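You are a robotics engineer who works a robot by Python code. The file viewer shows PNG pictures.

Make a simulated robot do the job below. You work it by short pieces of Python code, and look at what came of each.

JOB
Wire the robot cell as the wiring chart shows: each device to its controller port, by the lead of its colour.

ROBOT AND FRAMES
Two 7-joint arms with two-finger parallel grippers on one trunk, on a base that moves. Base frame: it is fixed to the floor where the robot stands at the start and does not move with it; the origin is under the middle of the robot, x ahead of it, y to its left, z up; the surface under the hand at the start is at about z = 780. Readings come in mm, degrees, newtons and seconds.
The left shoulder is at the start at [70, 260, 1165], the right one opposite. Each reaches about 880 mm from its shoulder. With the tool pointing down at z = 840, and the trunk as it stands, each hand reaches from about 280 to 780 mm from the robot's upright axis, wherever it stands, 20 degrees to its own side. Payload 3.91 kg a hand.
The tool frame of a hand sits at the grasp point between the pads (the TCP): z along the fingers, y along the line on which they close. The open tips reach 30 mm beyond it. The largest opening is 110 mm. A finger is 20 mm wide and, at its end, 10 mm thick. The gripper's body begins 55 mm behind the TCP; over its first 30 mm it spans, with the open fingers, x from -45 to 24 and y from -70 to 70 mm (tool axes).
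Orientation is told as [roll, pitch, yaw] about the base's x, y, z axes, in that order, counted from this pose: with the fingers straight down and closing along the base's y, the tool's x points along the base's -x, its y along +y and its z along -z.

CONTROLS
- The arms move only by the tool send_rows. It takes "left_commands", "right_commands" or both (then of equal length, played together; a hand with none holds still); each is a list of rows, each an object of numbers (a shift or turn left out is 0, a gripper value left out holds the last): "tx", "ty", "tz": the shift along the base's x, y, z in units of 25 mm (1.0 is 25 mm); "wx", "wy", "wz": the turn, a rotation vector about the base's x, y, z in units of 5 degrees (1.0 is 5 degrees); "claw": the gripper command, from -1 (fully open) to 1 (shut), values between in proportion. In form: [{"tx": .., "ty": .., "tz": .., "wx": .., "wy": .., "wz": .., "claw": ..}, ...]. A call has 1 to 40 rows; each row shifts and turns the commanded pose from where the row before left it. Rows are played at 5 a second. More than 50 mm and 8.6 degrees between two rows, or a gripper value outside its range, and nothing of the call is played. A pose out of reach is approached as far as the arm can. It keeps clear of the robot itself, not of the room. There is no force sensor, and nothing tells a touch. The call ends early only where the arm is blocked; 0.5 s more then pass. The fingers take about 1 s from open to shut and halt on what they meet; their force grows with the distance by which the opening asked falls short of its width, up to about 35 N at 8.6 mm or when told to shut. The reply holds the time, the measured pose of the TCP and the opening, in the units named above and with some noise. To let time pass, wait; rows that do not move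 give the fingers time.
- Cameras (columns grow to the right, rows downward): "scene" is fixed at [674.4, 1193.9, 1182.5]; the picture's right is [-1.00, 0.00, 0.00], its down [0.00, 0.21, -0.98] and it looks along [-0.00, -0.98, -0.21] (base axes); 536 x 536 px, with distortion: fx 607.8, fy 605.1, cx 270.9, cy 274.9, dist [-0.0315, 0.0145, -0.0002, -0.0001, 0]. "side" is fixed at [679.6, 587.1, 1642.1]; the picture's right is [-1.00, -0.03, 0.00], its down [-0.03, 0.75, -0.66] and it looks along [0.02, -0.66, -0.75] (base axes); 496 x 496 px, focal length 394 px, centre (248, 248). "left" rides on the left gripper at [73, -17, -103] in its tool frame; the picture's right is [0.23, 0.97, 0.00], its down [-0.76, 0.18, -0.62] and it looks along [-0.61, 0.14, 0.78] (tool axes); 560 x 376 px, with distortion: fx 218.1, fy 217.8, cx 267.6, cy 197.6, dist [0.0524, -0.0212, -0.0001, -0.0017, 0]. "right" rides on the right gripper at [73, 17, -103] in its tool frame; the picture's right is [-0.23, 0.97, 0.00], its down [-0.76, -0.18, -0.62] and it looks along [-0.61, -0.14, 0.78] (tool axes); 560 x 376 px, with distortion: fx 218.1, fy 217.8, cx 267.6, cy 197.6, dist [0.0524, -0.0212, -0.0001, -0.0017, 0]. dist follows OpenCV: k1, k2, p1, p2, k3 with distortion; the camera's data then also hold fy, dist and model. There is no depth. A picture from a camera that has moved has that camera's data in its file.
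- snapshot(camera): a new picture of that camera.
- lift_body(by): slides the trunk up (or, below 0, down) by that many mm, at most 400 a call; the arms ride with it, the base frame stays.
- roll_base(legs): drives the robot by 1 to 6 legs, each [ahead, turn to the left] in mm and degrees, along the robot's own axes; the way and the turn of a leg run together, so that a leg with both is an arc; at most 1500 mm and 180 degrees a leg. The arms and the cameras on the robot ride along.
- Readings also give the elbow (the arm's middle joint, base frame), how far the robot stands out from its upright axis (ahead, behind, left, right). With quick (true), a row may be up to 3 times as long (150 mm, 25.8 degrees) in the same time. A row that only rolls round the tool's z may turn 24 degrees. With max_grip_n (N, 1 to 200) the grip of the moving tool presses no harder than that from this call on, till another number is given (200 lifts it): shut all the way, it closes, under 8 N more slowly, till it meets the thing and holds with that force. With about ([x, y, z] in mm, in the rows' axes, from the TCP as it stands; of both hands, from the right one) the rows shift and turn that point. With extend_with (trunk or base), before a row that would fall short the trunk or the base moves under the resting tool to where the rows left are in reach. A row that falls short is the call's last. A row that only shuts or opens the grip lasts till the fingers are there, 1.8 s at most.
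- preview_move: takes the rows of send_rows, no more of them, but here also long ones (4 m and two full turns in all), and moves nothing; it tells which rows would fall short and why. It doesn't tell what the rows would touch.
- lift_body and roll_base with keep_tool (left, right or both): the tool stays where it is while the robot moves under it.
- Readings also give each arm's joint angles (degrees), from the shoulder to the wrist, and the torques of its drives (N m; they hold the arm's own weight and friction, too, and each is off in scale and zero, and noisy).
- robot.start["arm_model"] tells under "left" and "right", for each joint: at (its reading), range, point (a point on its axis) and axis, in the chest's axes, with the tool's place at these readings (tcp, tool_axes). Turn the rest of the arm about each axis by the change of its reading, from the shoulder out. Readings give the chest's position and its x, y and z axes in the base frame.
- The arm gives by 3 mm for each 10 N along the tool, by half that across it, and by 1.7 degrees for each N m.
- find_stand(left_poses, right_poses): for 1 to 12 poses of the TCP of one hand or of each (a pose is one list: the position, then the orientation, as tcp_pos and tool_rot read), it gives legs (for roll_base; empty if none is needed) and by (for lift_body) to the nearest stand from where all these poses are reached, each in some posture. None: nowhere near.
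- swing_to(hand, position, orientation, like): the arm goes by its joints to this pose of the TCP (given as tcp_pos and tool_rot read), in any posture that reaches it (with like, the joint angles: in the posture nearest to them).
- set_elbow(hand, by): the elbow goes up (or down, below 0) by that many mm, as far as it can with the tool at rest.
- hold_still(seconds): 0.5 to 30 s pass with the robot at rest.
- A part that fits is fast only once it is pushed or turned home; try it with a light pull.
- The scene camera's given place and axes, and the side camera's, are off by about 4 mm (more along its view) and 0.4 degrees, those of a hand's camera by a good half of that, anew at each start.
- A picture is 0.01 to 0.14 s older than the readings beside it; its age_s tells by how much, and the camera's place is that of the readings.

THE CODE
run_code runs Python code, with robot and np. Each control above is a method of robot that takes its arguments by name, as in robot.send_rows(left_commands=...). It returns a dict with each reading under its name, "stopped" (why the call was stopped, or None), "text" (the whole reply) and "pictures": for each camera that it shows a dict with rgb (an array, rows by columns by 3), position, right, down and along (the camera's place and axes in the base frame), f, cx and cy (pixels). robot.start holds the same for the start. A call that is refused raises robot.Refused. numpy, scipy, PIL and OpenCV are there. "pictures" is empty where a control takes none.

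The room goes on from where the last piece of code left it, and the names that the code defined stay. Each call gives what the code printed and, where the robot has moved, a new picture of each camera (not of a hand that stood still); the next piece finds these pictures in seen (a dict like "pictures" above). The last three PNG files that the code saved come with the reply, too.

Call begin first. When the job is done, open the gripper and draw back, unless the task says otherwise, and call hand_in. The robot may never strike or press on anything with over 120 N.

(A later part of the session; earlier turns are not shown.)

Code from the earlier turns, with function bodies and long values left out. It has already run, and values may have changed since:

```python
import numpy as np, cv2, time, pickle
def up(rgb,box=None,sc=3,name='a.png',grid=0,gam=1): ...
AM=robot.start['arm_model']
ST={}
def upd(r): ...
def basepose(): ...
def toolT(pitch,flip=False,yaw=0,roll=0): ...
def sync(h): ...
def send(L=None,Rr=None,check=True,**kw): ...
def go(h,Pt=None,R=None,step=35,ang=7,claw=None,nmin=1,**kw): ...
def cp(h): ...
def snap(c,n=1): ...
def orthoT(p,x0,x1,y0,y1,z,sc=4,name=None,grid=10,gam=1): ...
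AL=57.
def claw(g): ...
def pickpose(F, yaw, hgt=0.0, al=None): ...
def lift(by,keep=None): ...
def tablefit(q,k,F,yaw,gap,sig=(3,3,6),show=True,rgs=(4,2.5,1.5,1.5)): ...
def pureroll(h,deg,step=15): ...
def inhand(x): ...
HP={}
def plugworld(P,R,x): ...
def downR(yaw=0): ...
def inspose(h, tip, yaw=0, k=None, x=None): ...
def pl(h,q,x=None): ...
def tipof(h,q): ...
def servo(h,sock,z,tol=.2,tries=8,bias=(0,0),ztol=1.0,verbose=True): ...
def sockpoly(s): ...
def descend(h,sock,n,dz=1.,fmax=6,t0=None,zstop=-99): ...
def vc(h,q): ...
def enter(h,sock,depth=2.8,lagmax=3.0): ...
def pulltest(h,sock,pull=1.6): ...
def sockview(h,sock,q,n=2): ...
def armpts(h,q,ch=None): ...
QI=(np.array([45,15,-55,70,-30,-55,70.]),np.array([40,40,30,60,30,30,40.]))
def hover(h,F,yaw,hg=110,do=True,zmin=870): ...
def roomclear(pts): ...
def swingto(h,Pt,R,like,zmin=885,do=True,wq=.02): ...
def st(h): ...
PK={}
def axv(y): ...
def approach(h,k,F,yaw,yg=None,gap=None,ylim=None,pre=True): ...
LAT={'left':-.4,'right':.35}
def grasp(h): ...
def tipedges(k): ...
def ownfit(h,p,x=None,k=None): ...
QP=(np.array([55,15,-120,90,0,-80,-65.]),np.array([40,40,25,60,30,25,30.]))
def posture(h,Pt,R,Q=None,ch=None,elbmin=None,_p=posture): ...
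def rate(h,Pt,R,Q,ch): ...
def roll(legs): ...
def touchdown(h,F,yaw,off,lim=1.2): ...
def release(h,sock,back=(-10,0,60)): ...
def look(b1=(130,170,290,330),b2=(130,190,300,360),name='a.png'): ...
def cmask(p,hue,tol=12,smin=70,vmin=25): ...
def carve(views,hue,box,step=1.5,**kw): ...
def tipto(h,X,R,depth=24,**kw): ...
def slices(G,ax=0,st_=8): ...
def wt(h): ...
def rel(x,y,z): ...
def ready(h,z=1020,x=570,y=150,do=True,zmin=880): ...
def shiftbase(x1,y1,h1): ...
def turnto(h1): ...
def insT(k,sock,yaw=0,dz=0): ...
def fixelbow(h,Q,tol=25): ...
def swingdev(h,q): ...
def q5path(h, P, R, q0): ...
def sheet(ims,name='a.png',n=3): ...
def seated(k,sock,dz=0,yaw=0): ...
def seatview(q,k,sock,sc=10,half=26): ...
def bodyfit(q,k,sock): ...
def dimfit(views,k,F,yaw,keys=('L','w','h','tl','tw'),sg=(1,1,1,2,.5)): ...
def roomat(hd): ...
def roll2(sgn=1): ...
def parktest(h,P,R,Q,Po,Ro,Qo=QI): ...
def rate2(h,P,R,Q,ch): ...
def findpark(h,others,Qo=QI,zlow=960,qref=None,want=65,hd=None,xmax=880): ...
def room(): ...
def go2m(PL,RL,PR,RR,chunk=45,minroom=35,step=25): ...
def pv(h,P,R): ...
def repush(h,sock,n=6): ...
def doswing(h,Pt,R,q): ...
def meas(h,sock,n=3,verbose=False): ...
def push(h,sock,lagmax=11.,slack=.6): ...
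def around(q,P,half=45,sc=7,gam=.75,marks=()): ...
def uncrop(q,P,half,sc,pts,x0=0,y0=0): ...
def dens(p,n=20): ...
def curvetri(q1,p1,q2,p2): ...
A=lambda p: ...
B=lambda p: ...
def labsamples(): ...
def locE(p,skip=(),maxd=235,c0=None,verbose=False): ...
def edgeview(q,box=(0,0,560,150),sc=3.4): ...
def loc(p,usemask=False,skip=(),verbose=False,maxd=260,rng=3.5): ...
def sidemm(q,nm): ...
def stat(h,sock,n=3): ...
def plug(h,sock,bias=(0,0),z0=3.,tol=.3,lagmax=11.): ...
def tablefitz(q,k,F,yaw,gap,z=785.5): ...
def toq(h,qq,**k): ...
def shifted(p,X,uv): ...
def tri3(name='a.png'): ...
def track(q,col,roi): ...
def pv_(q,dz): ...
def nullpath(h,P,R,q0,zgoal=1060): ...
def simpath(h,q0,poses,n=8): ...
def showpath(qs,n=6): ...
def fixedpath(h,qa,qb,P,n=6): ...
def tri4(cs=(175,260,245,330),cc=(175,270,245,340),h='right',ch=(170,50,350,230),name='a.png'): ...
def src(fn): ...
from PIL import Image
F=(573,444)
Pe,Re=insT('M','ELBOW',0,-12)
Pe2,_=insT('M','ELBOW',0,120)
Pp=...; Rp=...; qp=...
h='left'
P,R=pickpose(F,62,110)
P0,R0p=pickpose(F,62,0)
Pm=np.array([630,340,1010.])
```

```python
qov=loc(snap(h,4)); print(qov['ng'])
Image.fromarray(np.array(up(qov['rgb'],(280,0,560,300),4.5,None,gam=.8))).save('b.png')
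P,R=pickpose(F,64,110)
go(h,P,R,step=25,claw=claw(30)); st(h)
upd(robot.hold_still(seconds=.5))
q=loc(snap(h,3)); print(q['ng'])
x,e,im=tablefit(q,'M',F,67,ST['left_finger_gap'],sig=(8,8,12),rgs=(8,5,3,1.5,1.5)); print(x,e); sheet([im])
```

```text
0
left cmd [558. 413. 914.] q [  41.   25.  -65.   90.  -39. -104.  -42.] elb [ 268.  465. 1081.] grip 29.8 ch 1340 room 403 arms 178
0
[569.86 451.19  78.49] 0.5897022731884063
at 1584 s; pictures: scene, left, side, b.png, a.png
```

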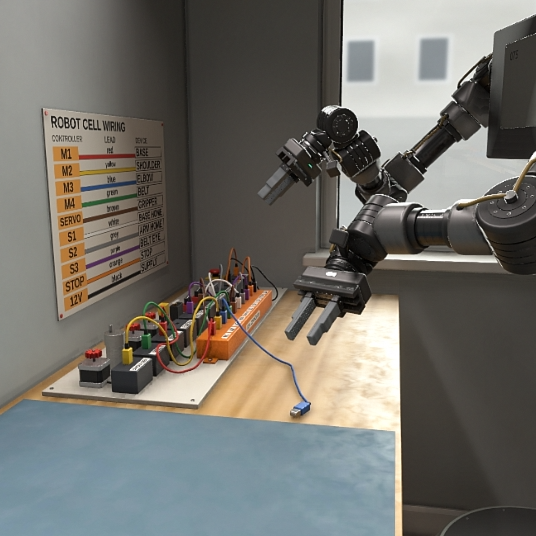

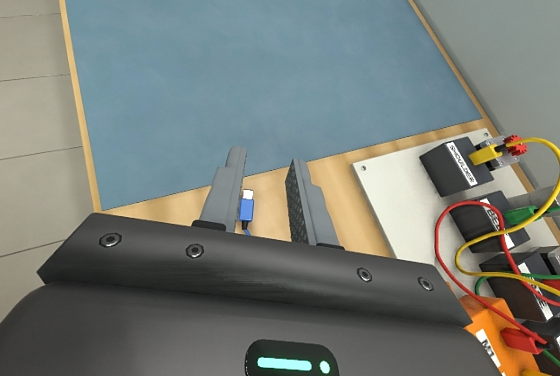

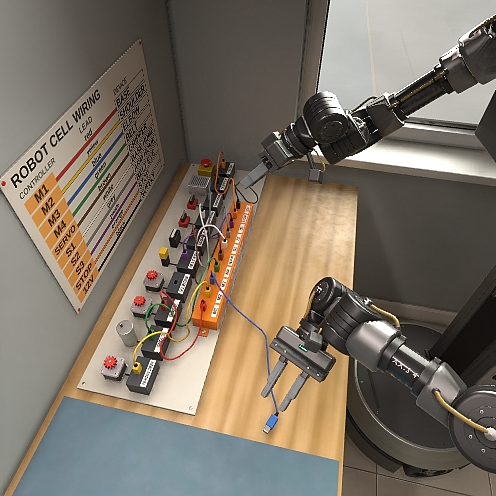

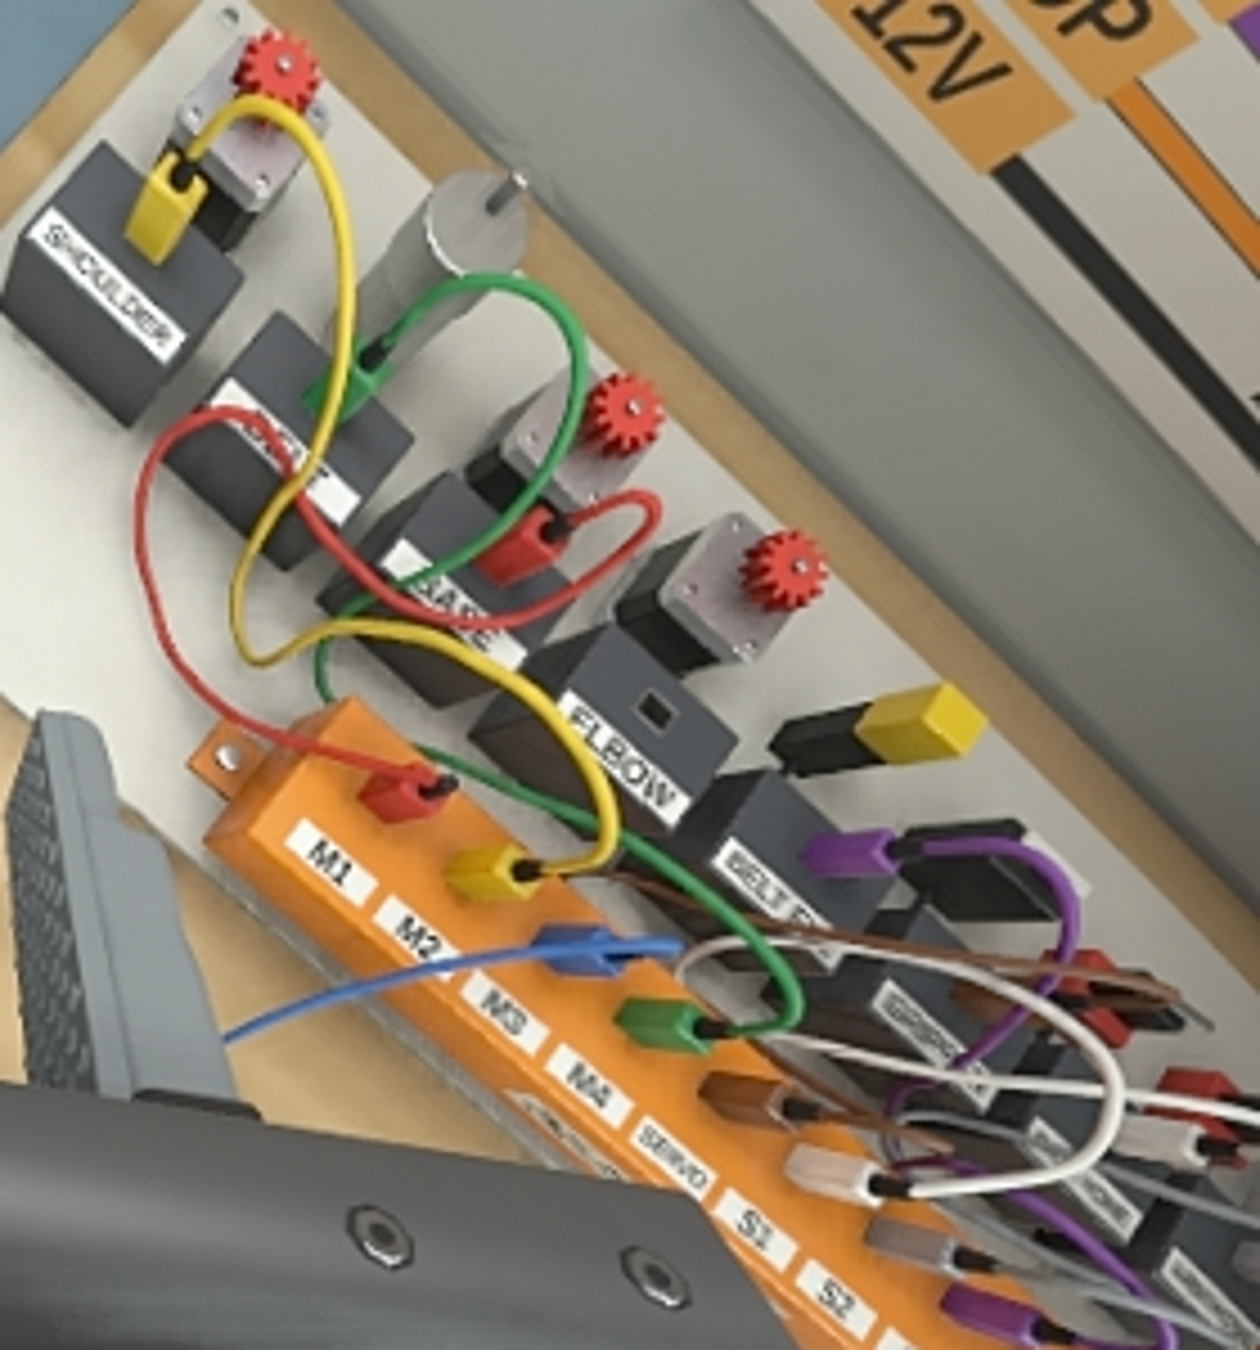

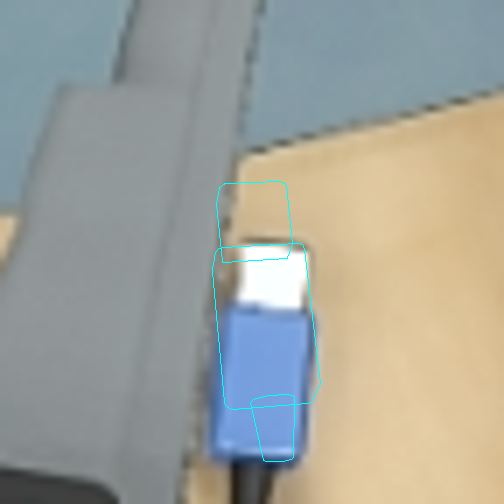

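```python
orthoT(q,520,620,380,480,788,sc=8,name='b.png',grid=10)
best=None
for F0 in ((568,438),(570,441),(566,436)):
    x,e,im=tablefit(q,'M',F0,67,ST['left_finger_gap'],sig=(4,4,6)); print(x,e)
    if best is None or e<best[1]: best=(x,e,im)
sheet([best[2]])
```

```text
[569.65 439.94  65.12] 0.3962620382202614
[569.64 439.94  65.12] 0.4078474836062876
[569.65 439.91  65.09] 0.3978732414409712
at 1584 s; pictures: b.png, a.png
```

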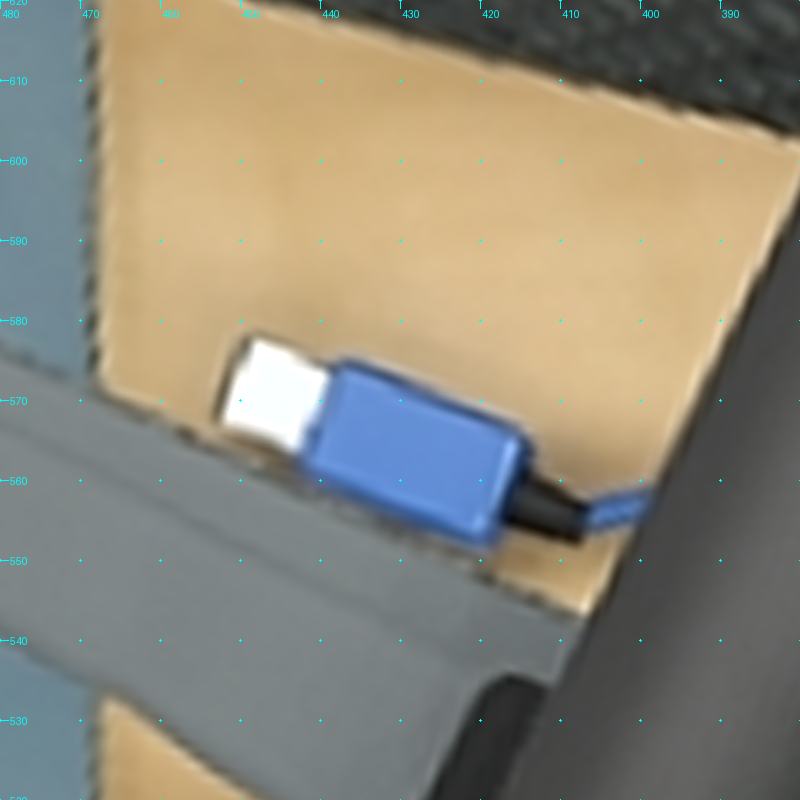

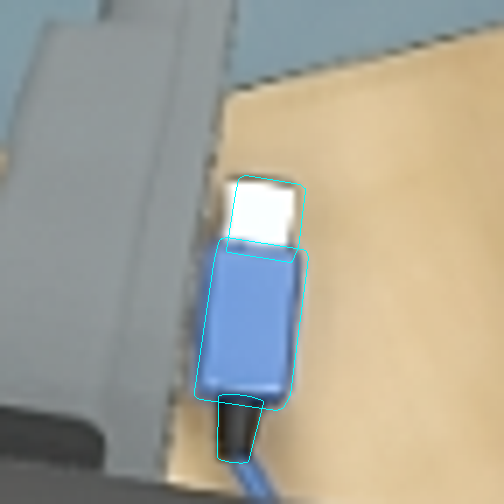

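```python
ims=approach(h,'M',(569,440),66,gap=24); print(PK[h])
sheet(ims,'b.png'); look((215,350,345,480),(240,310,370,440))
```

```text
fit 45 [569.08 440.96  65.3 ] 0.48 ng 0 viserr [ 2.6  4.  -3.6]
 fit 20 [570.04 440.42  65.59] 0.45 ng 0 viserr [ 0.19  1.32 -3.85]
left cmd [556. 412. 824.] q [ 46.  20. -84.  72. -34. -92. -29.] elb [ 296.  440. 1087.] grip 23.8 ch 1340 room 402 arms 225
{'k': 'M', 'Fg': array([570.04, 440.42]), 'y': np.float64(65.5891469821528), 'off': array([1.95, 3.73, 0.  ]), 'F': array([570.04, 440.42]), 'yaw': np.float64(65.5891469821528)}
at 1587 s; pictures: scene, left, side, b.png, a.png
```

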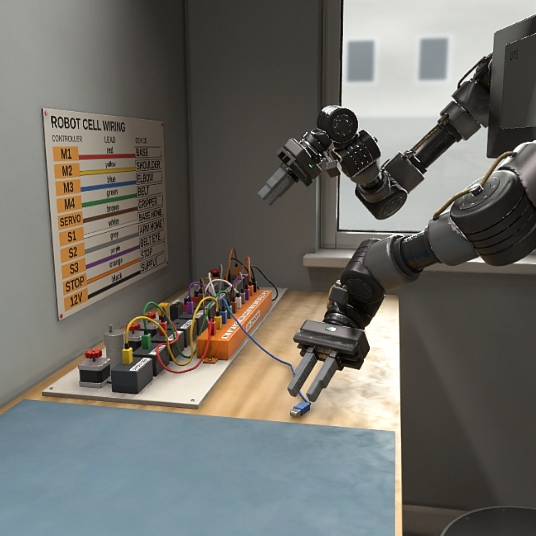

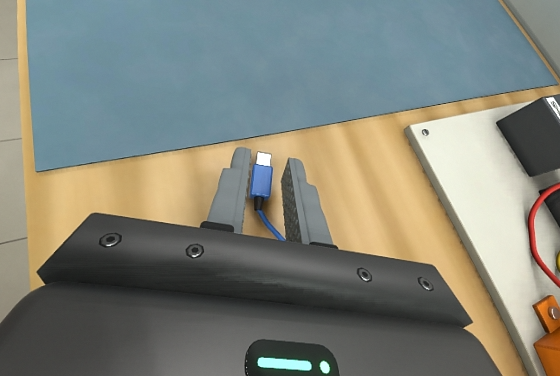

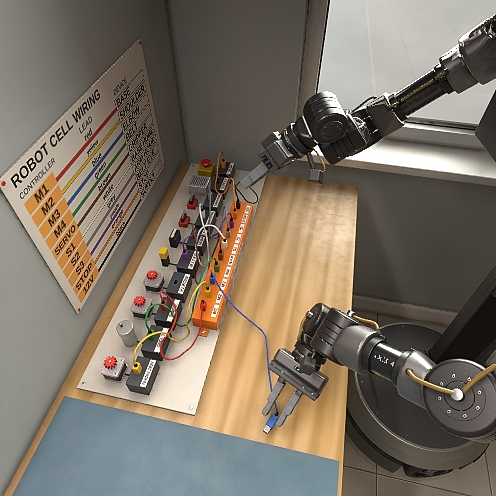

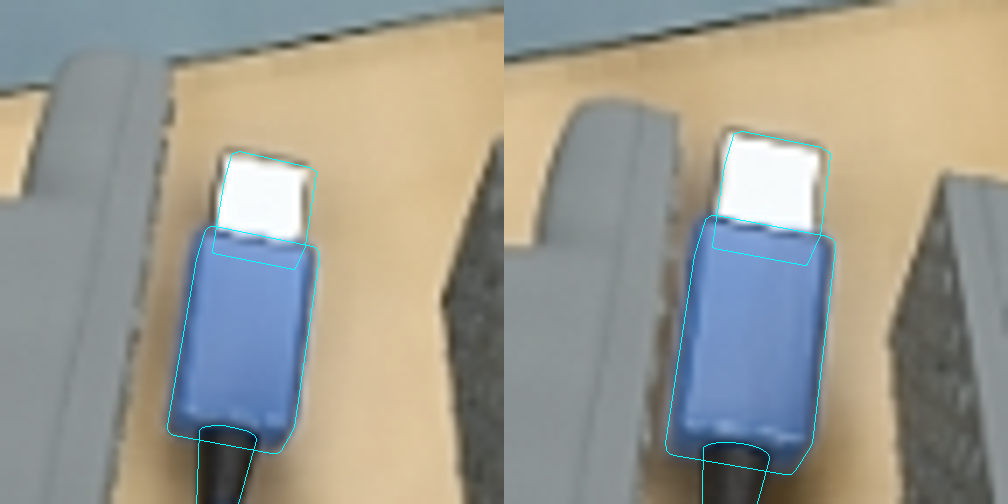

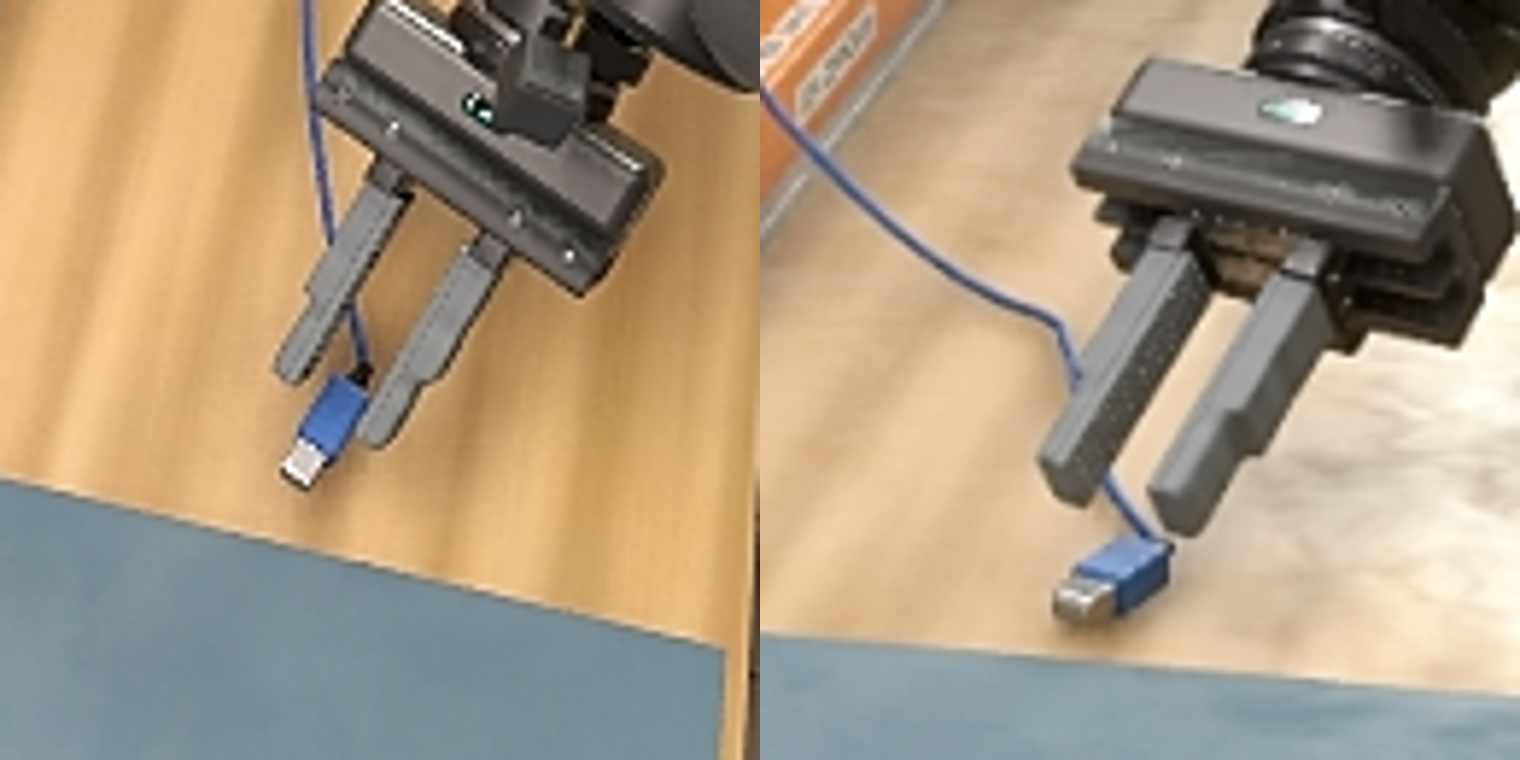

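```python
ims=grasp(h); st(h); print(ST['left_finger_gap']); sheet(ims,'b.png'); look((215,350,345,480),(240,310,370,440))
```

```text
touch [(-0.0, 0.4), (-0.6, -0.3), (-1.2, 1.5), (-1.8, 2.9)]
 apex [562.63 426.58 781.86] [563.78 425.67 781.68] 0 grip 14.8
 inhand [16.04  3.35 -0.5 ] [ 0.63 -0.7  -0.26  0.28] [16.15  3.35 -0.51] [ 0.69 -0.79 -0.31  0.31]
left cmd [558. 412. 824.] q [ 46.  20. -84.  72. -34. -92. -29.] elb [ 297.  440. 1087.] grip 14.8 ch 1340 room 401 arms 224
14.8
at 1598 s; pictures: scene, left, side, b.png, a.png
```

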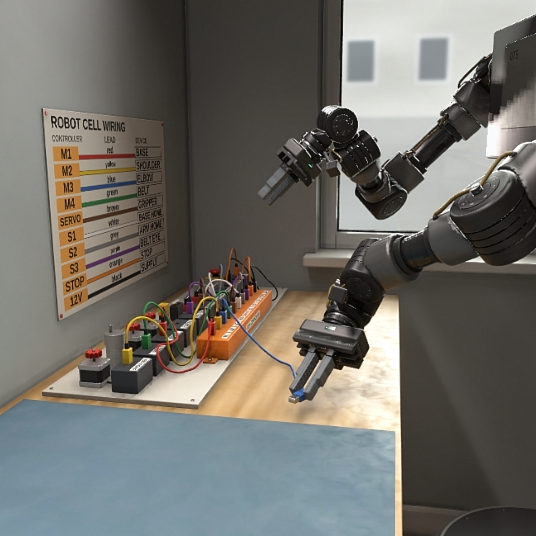

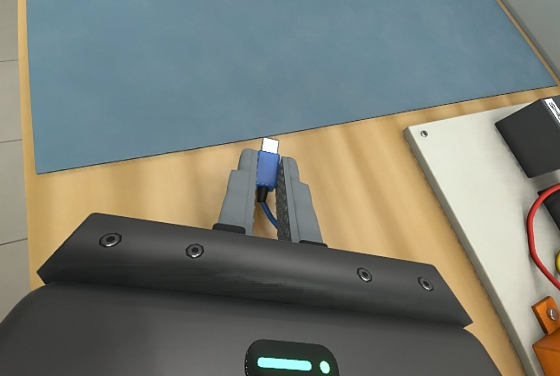

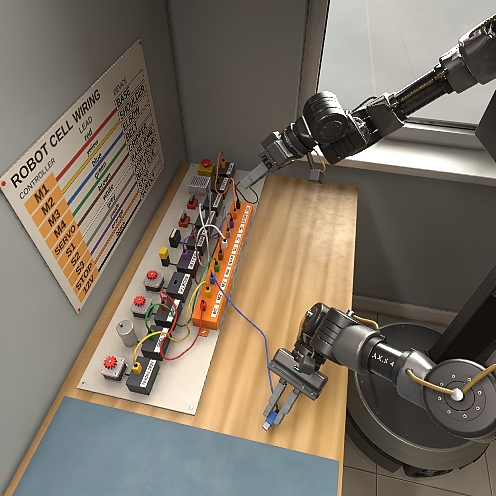

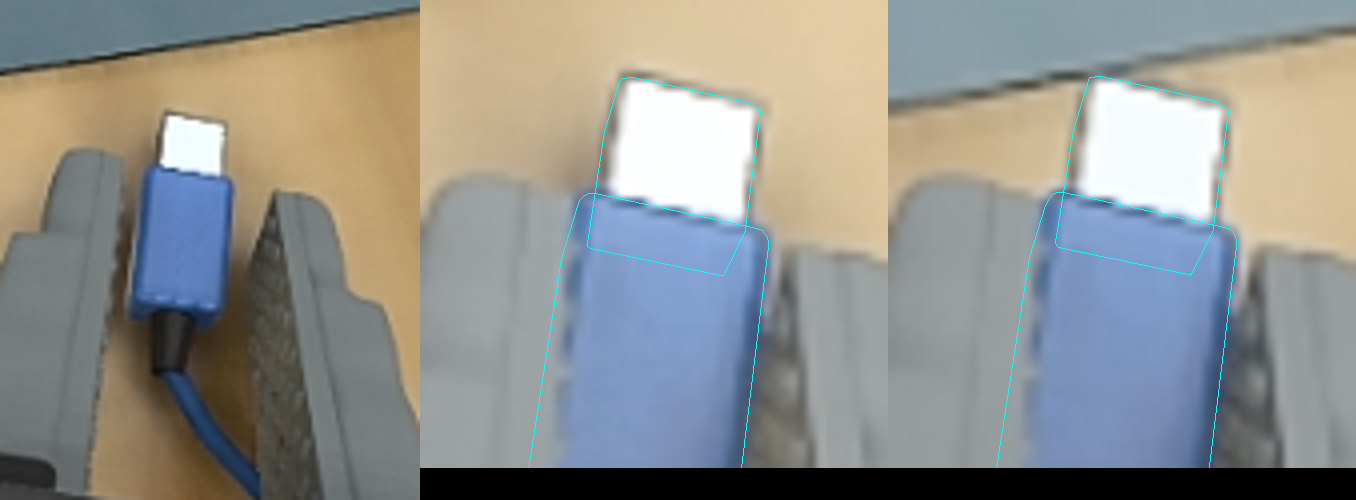

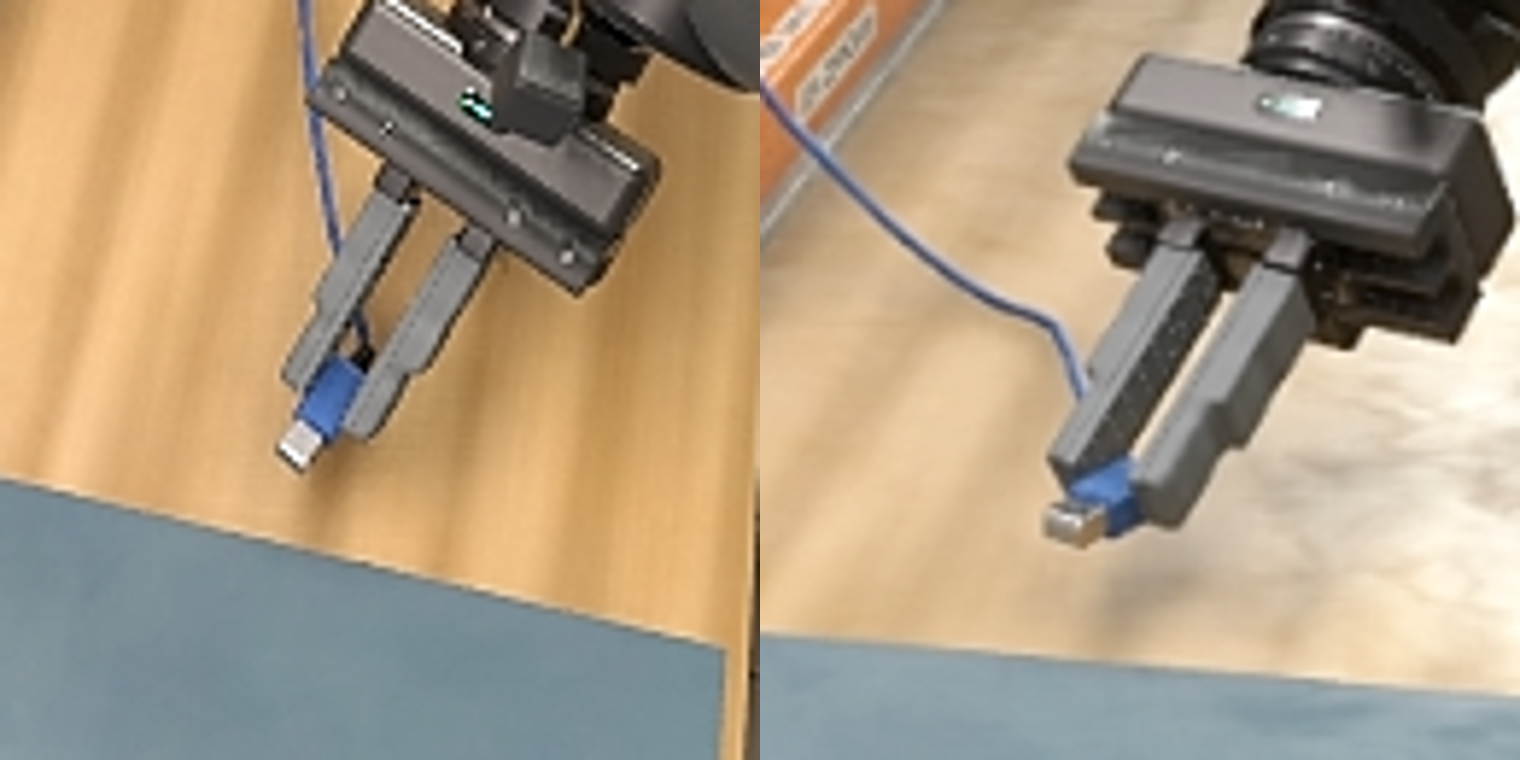

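```python
print(HP[h]['x'],LAT)
P1=np.array([590,370,900.]); P2=np.array([635,325,985.])
print(simpath(h,ST['left_joint angles'],[(P1,toolT(AL,True,55)),(P2,toolT(42,True,32))]))
go(h,P1,toolT(AL,True,55),step=15,ang=4); st(h)
go(h,P2,toolT(42,True,32),step=18,ang=4); st(h)
look((150,200,370,420),(150,200,370,420))
```

```text
[16.04  3.35 -0.4   0.    0.    0.  ] {'left': -0.4, 'right': 0.2}
([(array([ 48.,  21., -77.,  83., -41., -96., -37.]), 0.0, 1101), (array([ 40.,  13., -36.,  91., -64., -89., -67.]), 0.0, 1070)], array([ 39.87,  13.22, -35.94,  91.3 , -63.82, -88.82, -67.24]))
left cmd [590. 370. 900.] q [ 48.  21. -77.  84. -41. -96. -37.] elb [ 305.  447. 1100.] grip 14.8 ch 1340 room 385 arms 157
left cmd [635. 325. 985.] q [ 38.  12. -33.  93. -63. -90. -70.] elb [ 294.  399. 1062.] grip 14.8 ch 1340 room 352 arms 133
at 1602 s; pictures: scene, left, side, a.png
```

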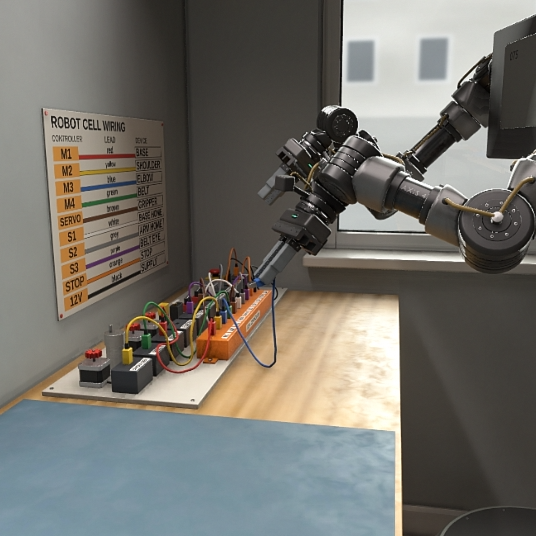

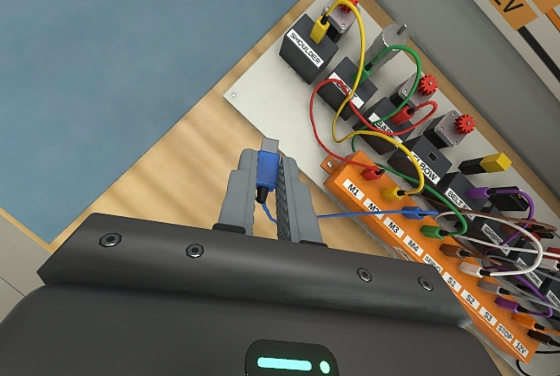

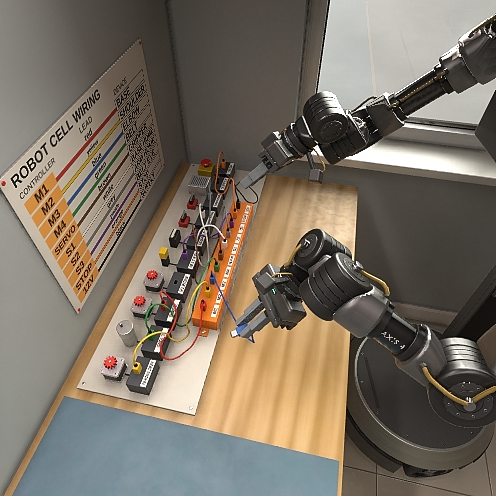

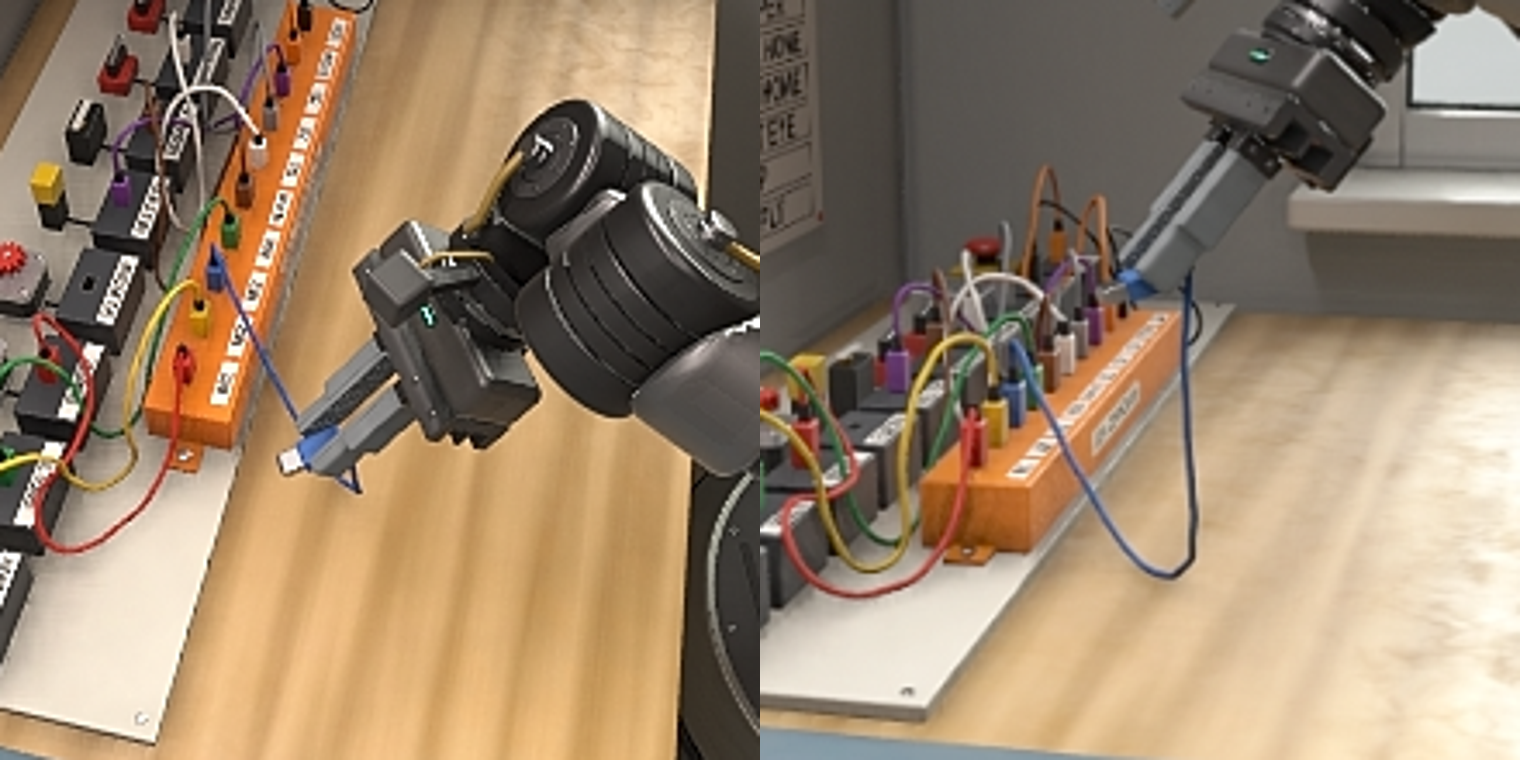

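```python
go(h,[640,325,1000],step=15)
send(pureroll(h,-90,step=10),None); st(h)
look((150,200,370,420),(150,200,370,420),'b.png')
send(pureroll(h,-90,step=10),None); st(h)
look((150,200,370,420),(150,200,370,420))
```

```text
left cmd [ 640.  325. 1000.] q [ 36.  15. -39.  98. -23. -91. -14.] elb [ 277.  410. 1054.] grip 14.8 ch 1340 room 345 arms 132
left cmd [ 640.  325. 1000.] q [ 38.  17. -52.  98.  17. -92.  48.] elb [ 279.  418. 1059.] grip 14.8 ch 1340 room 346 arms 130
at 1607 s; pictures: scene, left, side, b.png, a.png
```

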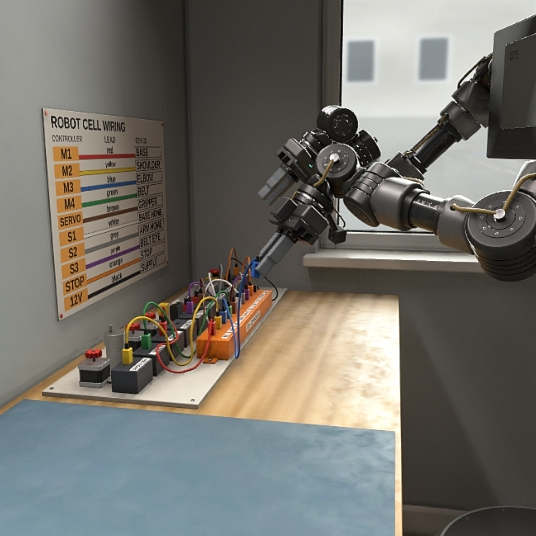

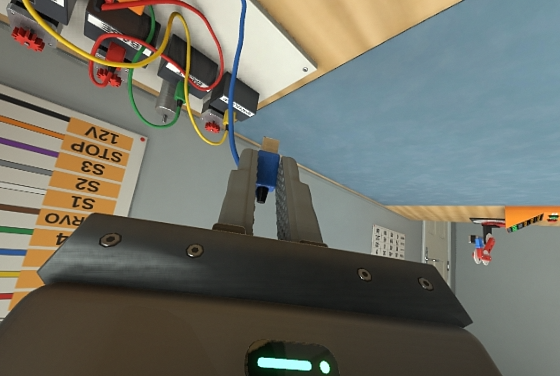

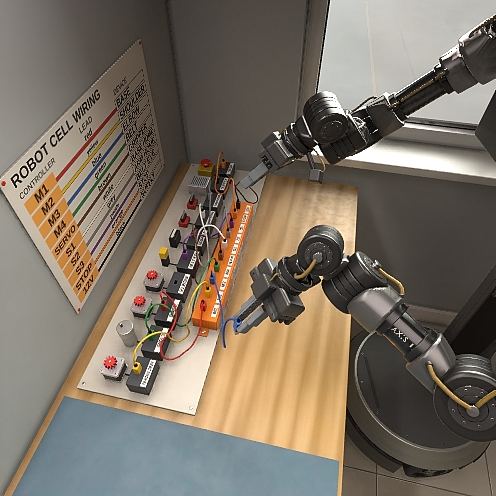

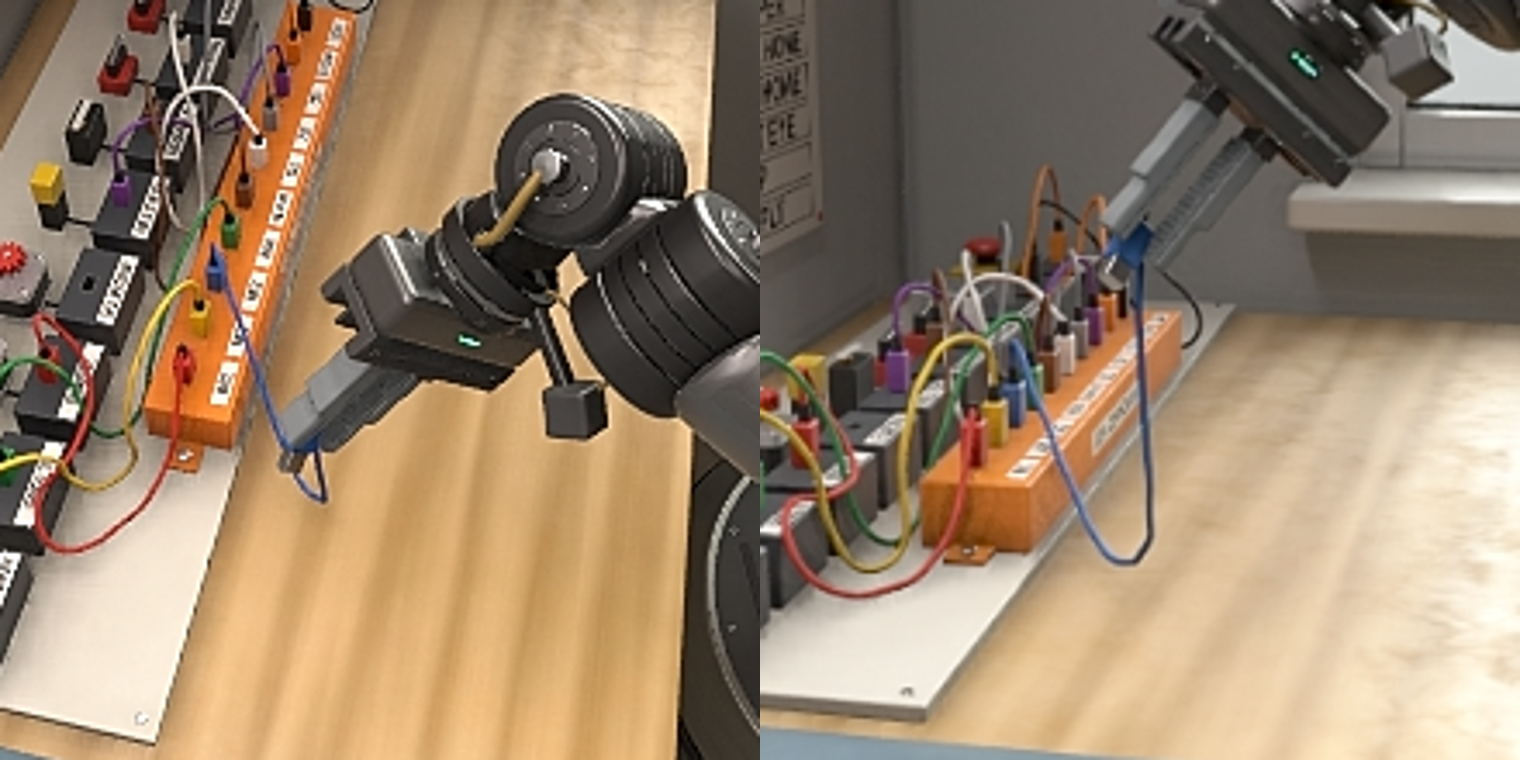

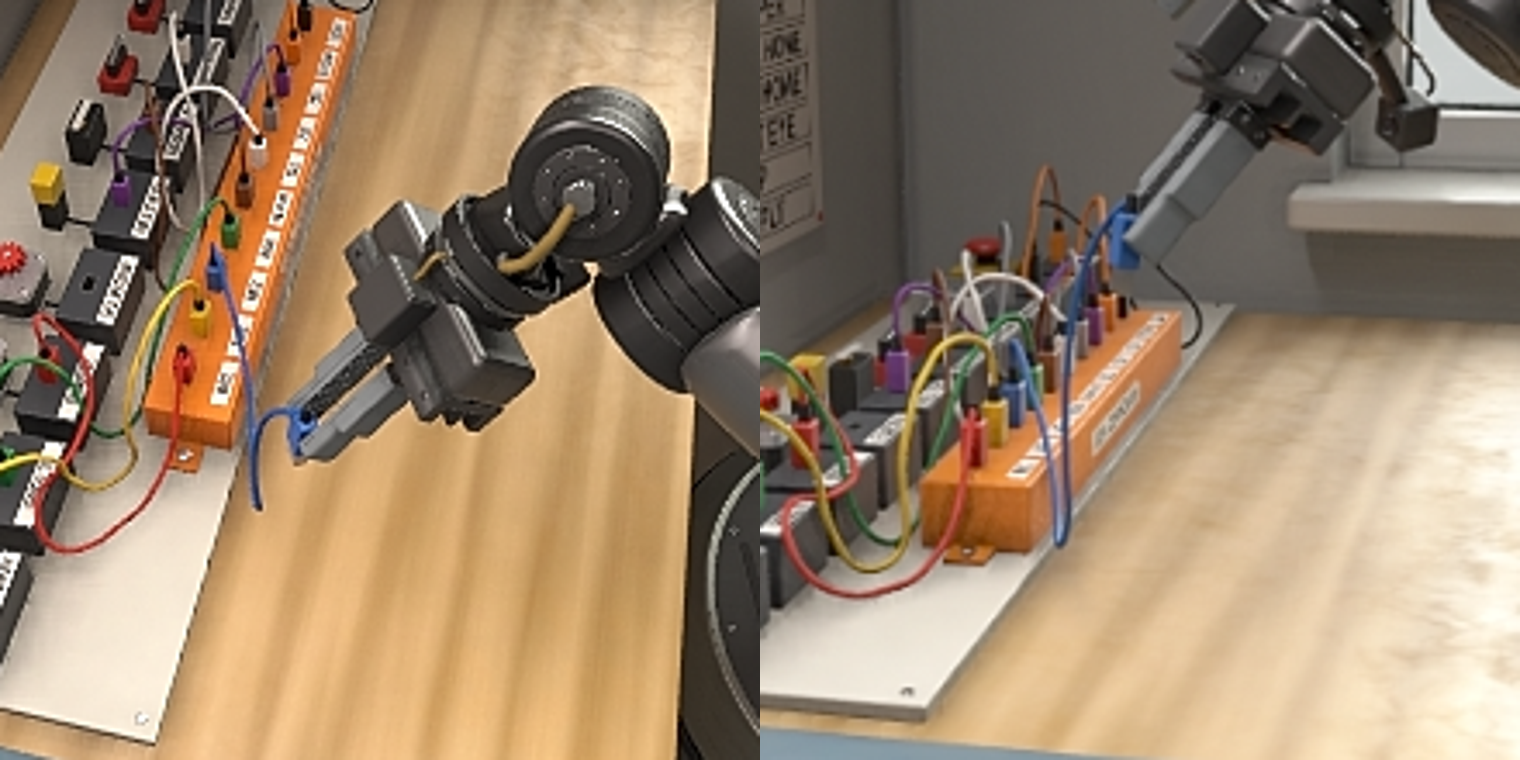

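```python
print(simpath(h,ST['left_joint angles'],[(np.array([640,285,1085.]),toolT(45,False,22))]))
go(h,[640,285,1085],toolT(45,False,22),step=15,ang=4); st(h)
print(roomat(6))
look((150,180,370,400),(150,180,370,400))
```

```text
([(array([ 40.,  13., -46., 106.,  14., -98.,  38.]), 0.0, 1067)], array([ 39.99,  12.6 , -45.95, 106.32,  13.87, -97.74,  38.04]))
left cmd [ 640.  285. 1085.] q [ 40.  13. -46. 107.  14. -98.  39.] elb [ 300.  401. 1068.] grip 14.8 ch 1340 room 344 arms 82
[166, 154, 144, 135]
at 1609 s; pictures: scene, left, side, a.png
```

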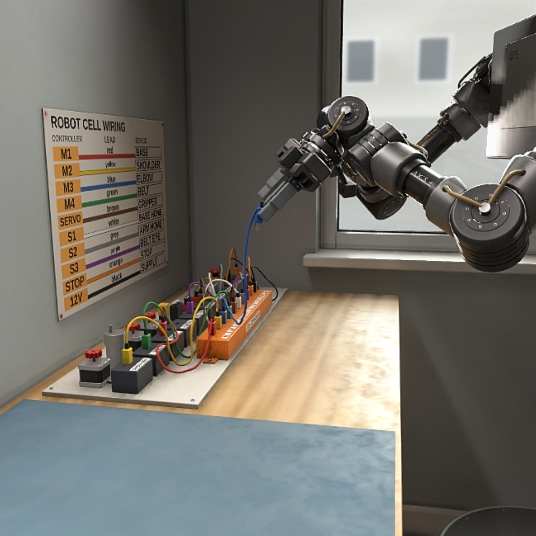

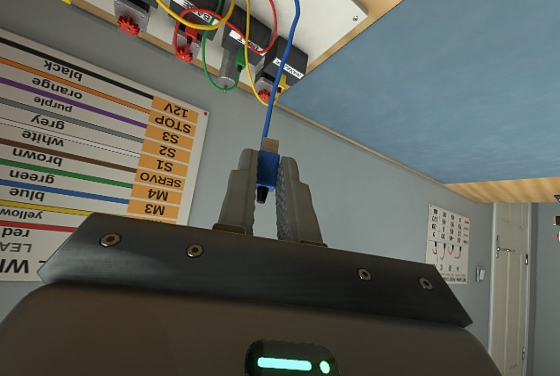

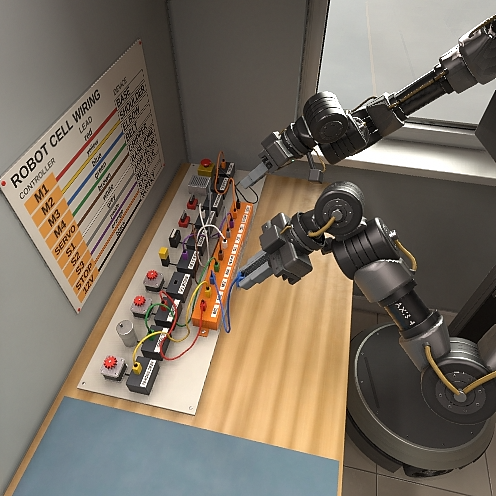

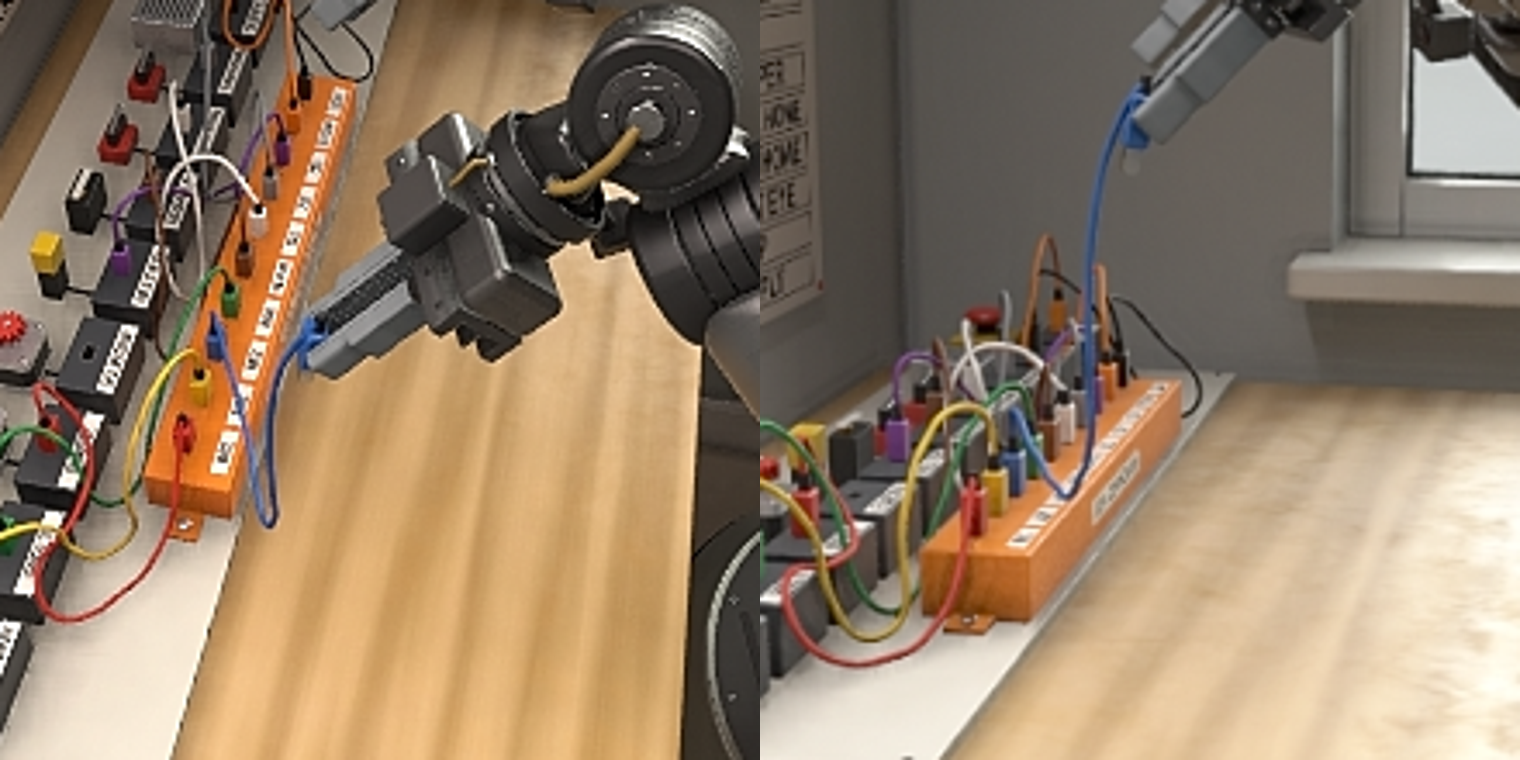

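```python
roll([[75,0]]); st(h); st('right')
r=robot.roll_base(legs=[[0,-9.5]],keep_tool='left'); upd(r); sync('left'); sync('right'); print(r['stopped'],np.round(basepose(),1)); st(h); st('right')
look((130,170,350,390),(130,170,350,390))
```

```text
base [144.4  25.   15. ] None
left cmd [ 708.  302. 1087.] q [ 40.  13. -46. 107.  14. -98.  39.] elb [ 372.  418. 1068.] grip 14.8 ch 1340 room 272 arms 82
right cmd [ 758.   51. 1095.] q [  40.   15.  -51.  112.   41. -100.   50.] elb [ 539. -218. 1069.] grip 21.9 ch 1340 room 179 arms 82
None [145.6  18.1   5.4]
left cmd [ 708.  302. 1087.] q [  36.   24.  -42.  116.   16. -103.   42.] elb [ 396.  443. 1066.] grip 14.8 ch 1340 room 271 arms 177
right cmd [ 756.  -52. 1095.] q [  40.   15.  -51.  112.   40. -100.   50.] elb [ 494. -279. 1068.] grip 21.9 ch 1340 room 143 arms 177
at 1613 s; pictures: scene, right, left, side, a.png
```

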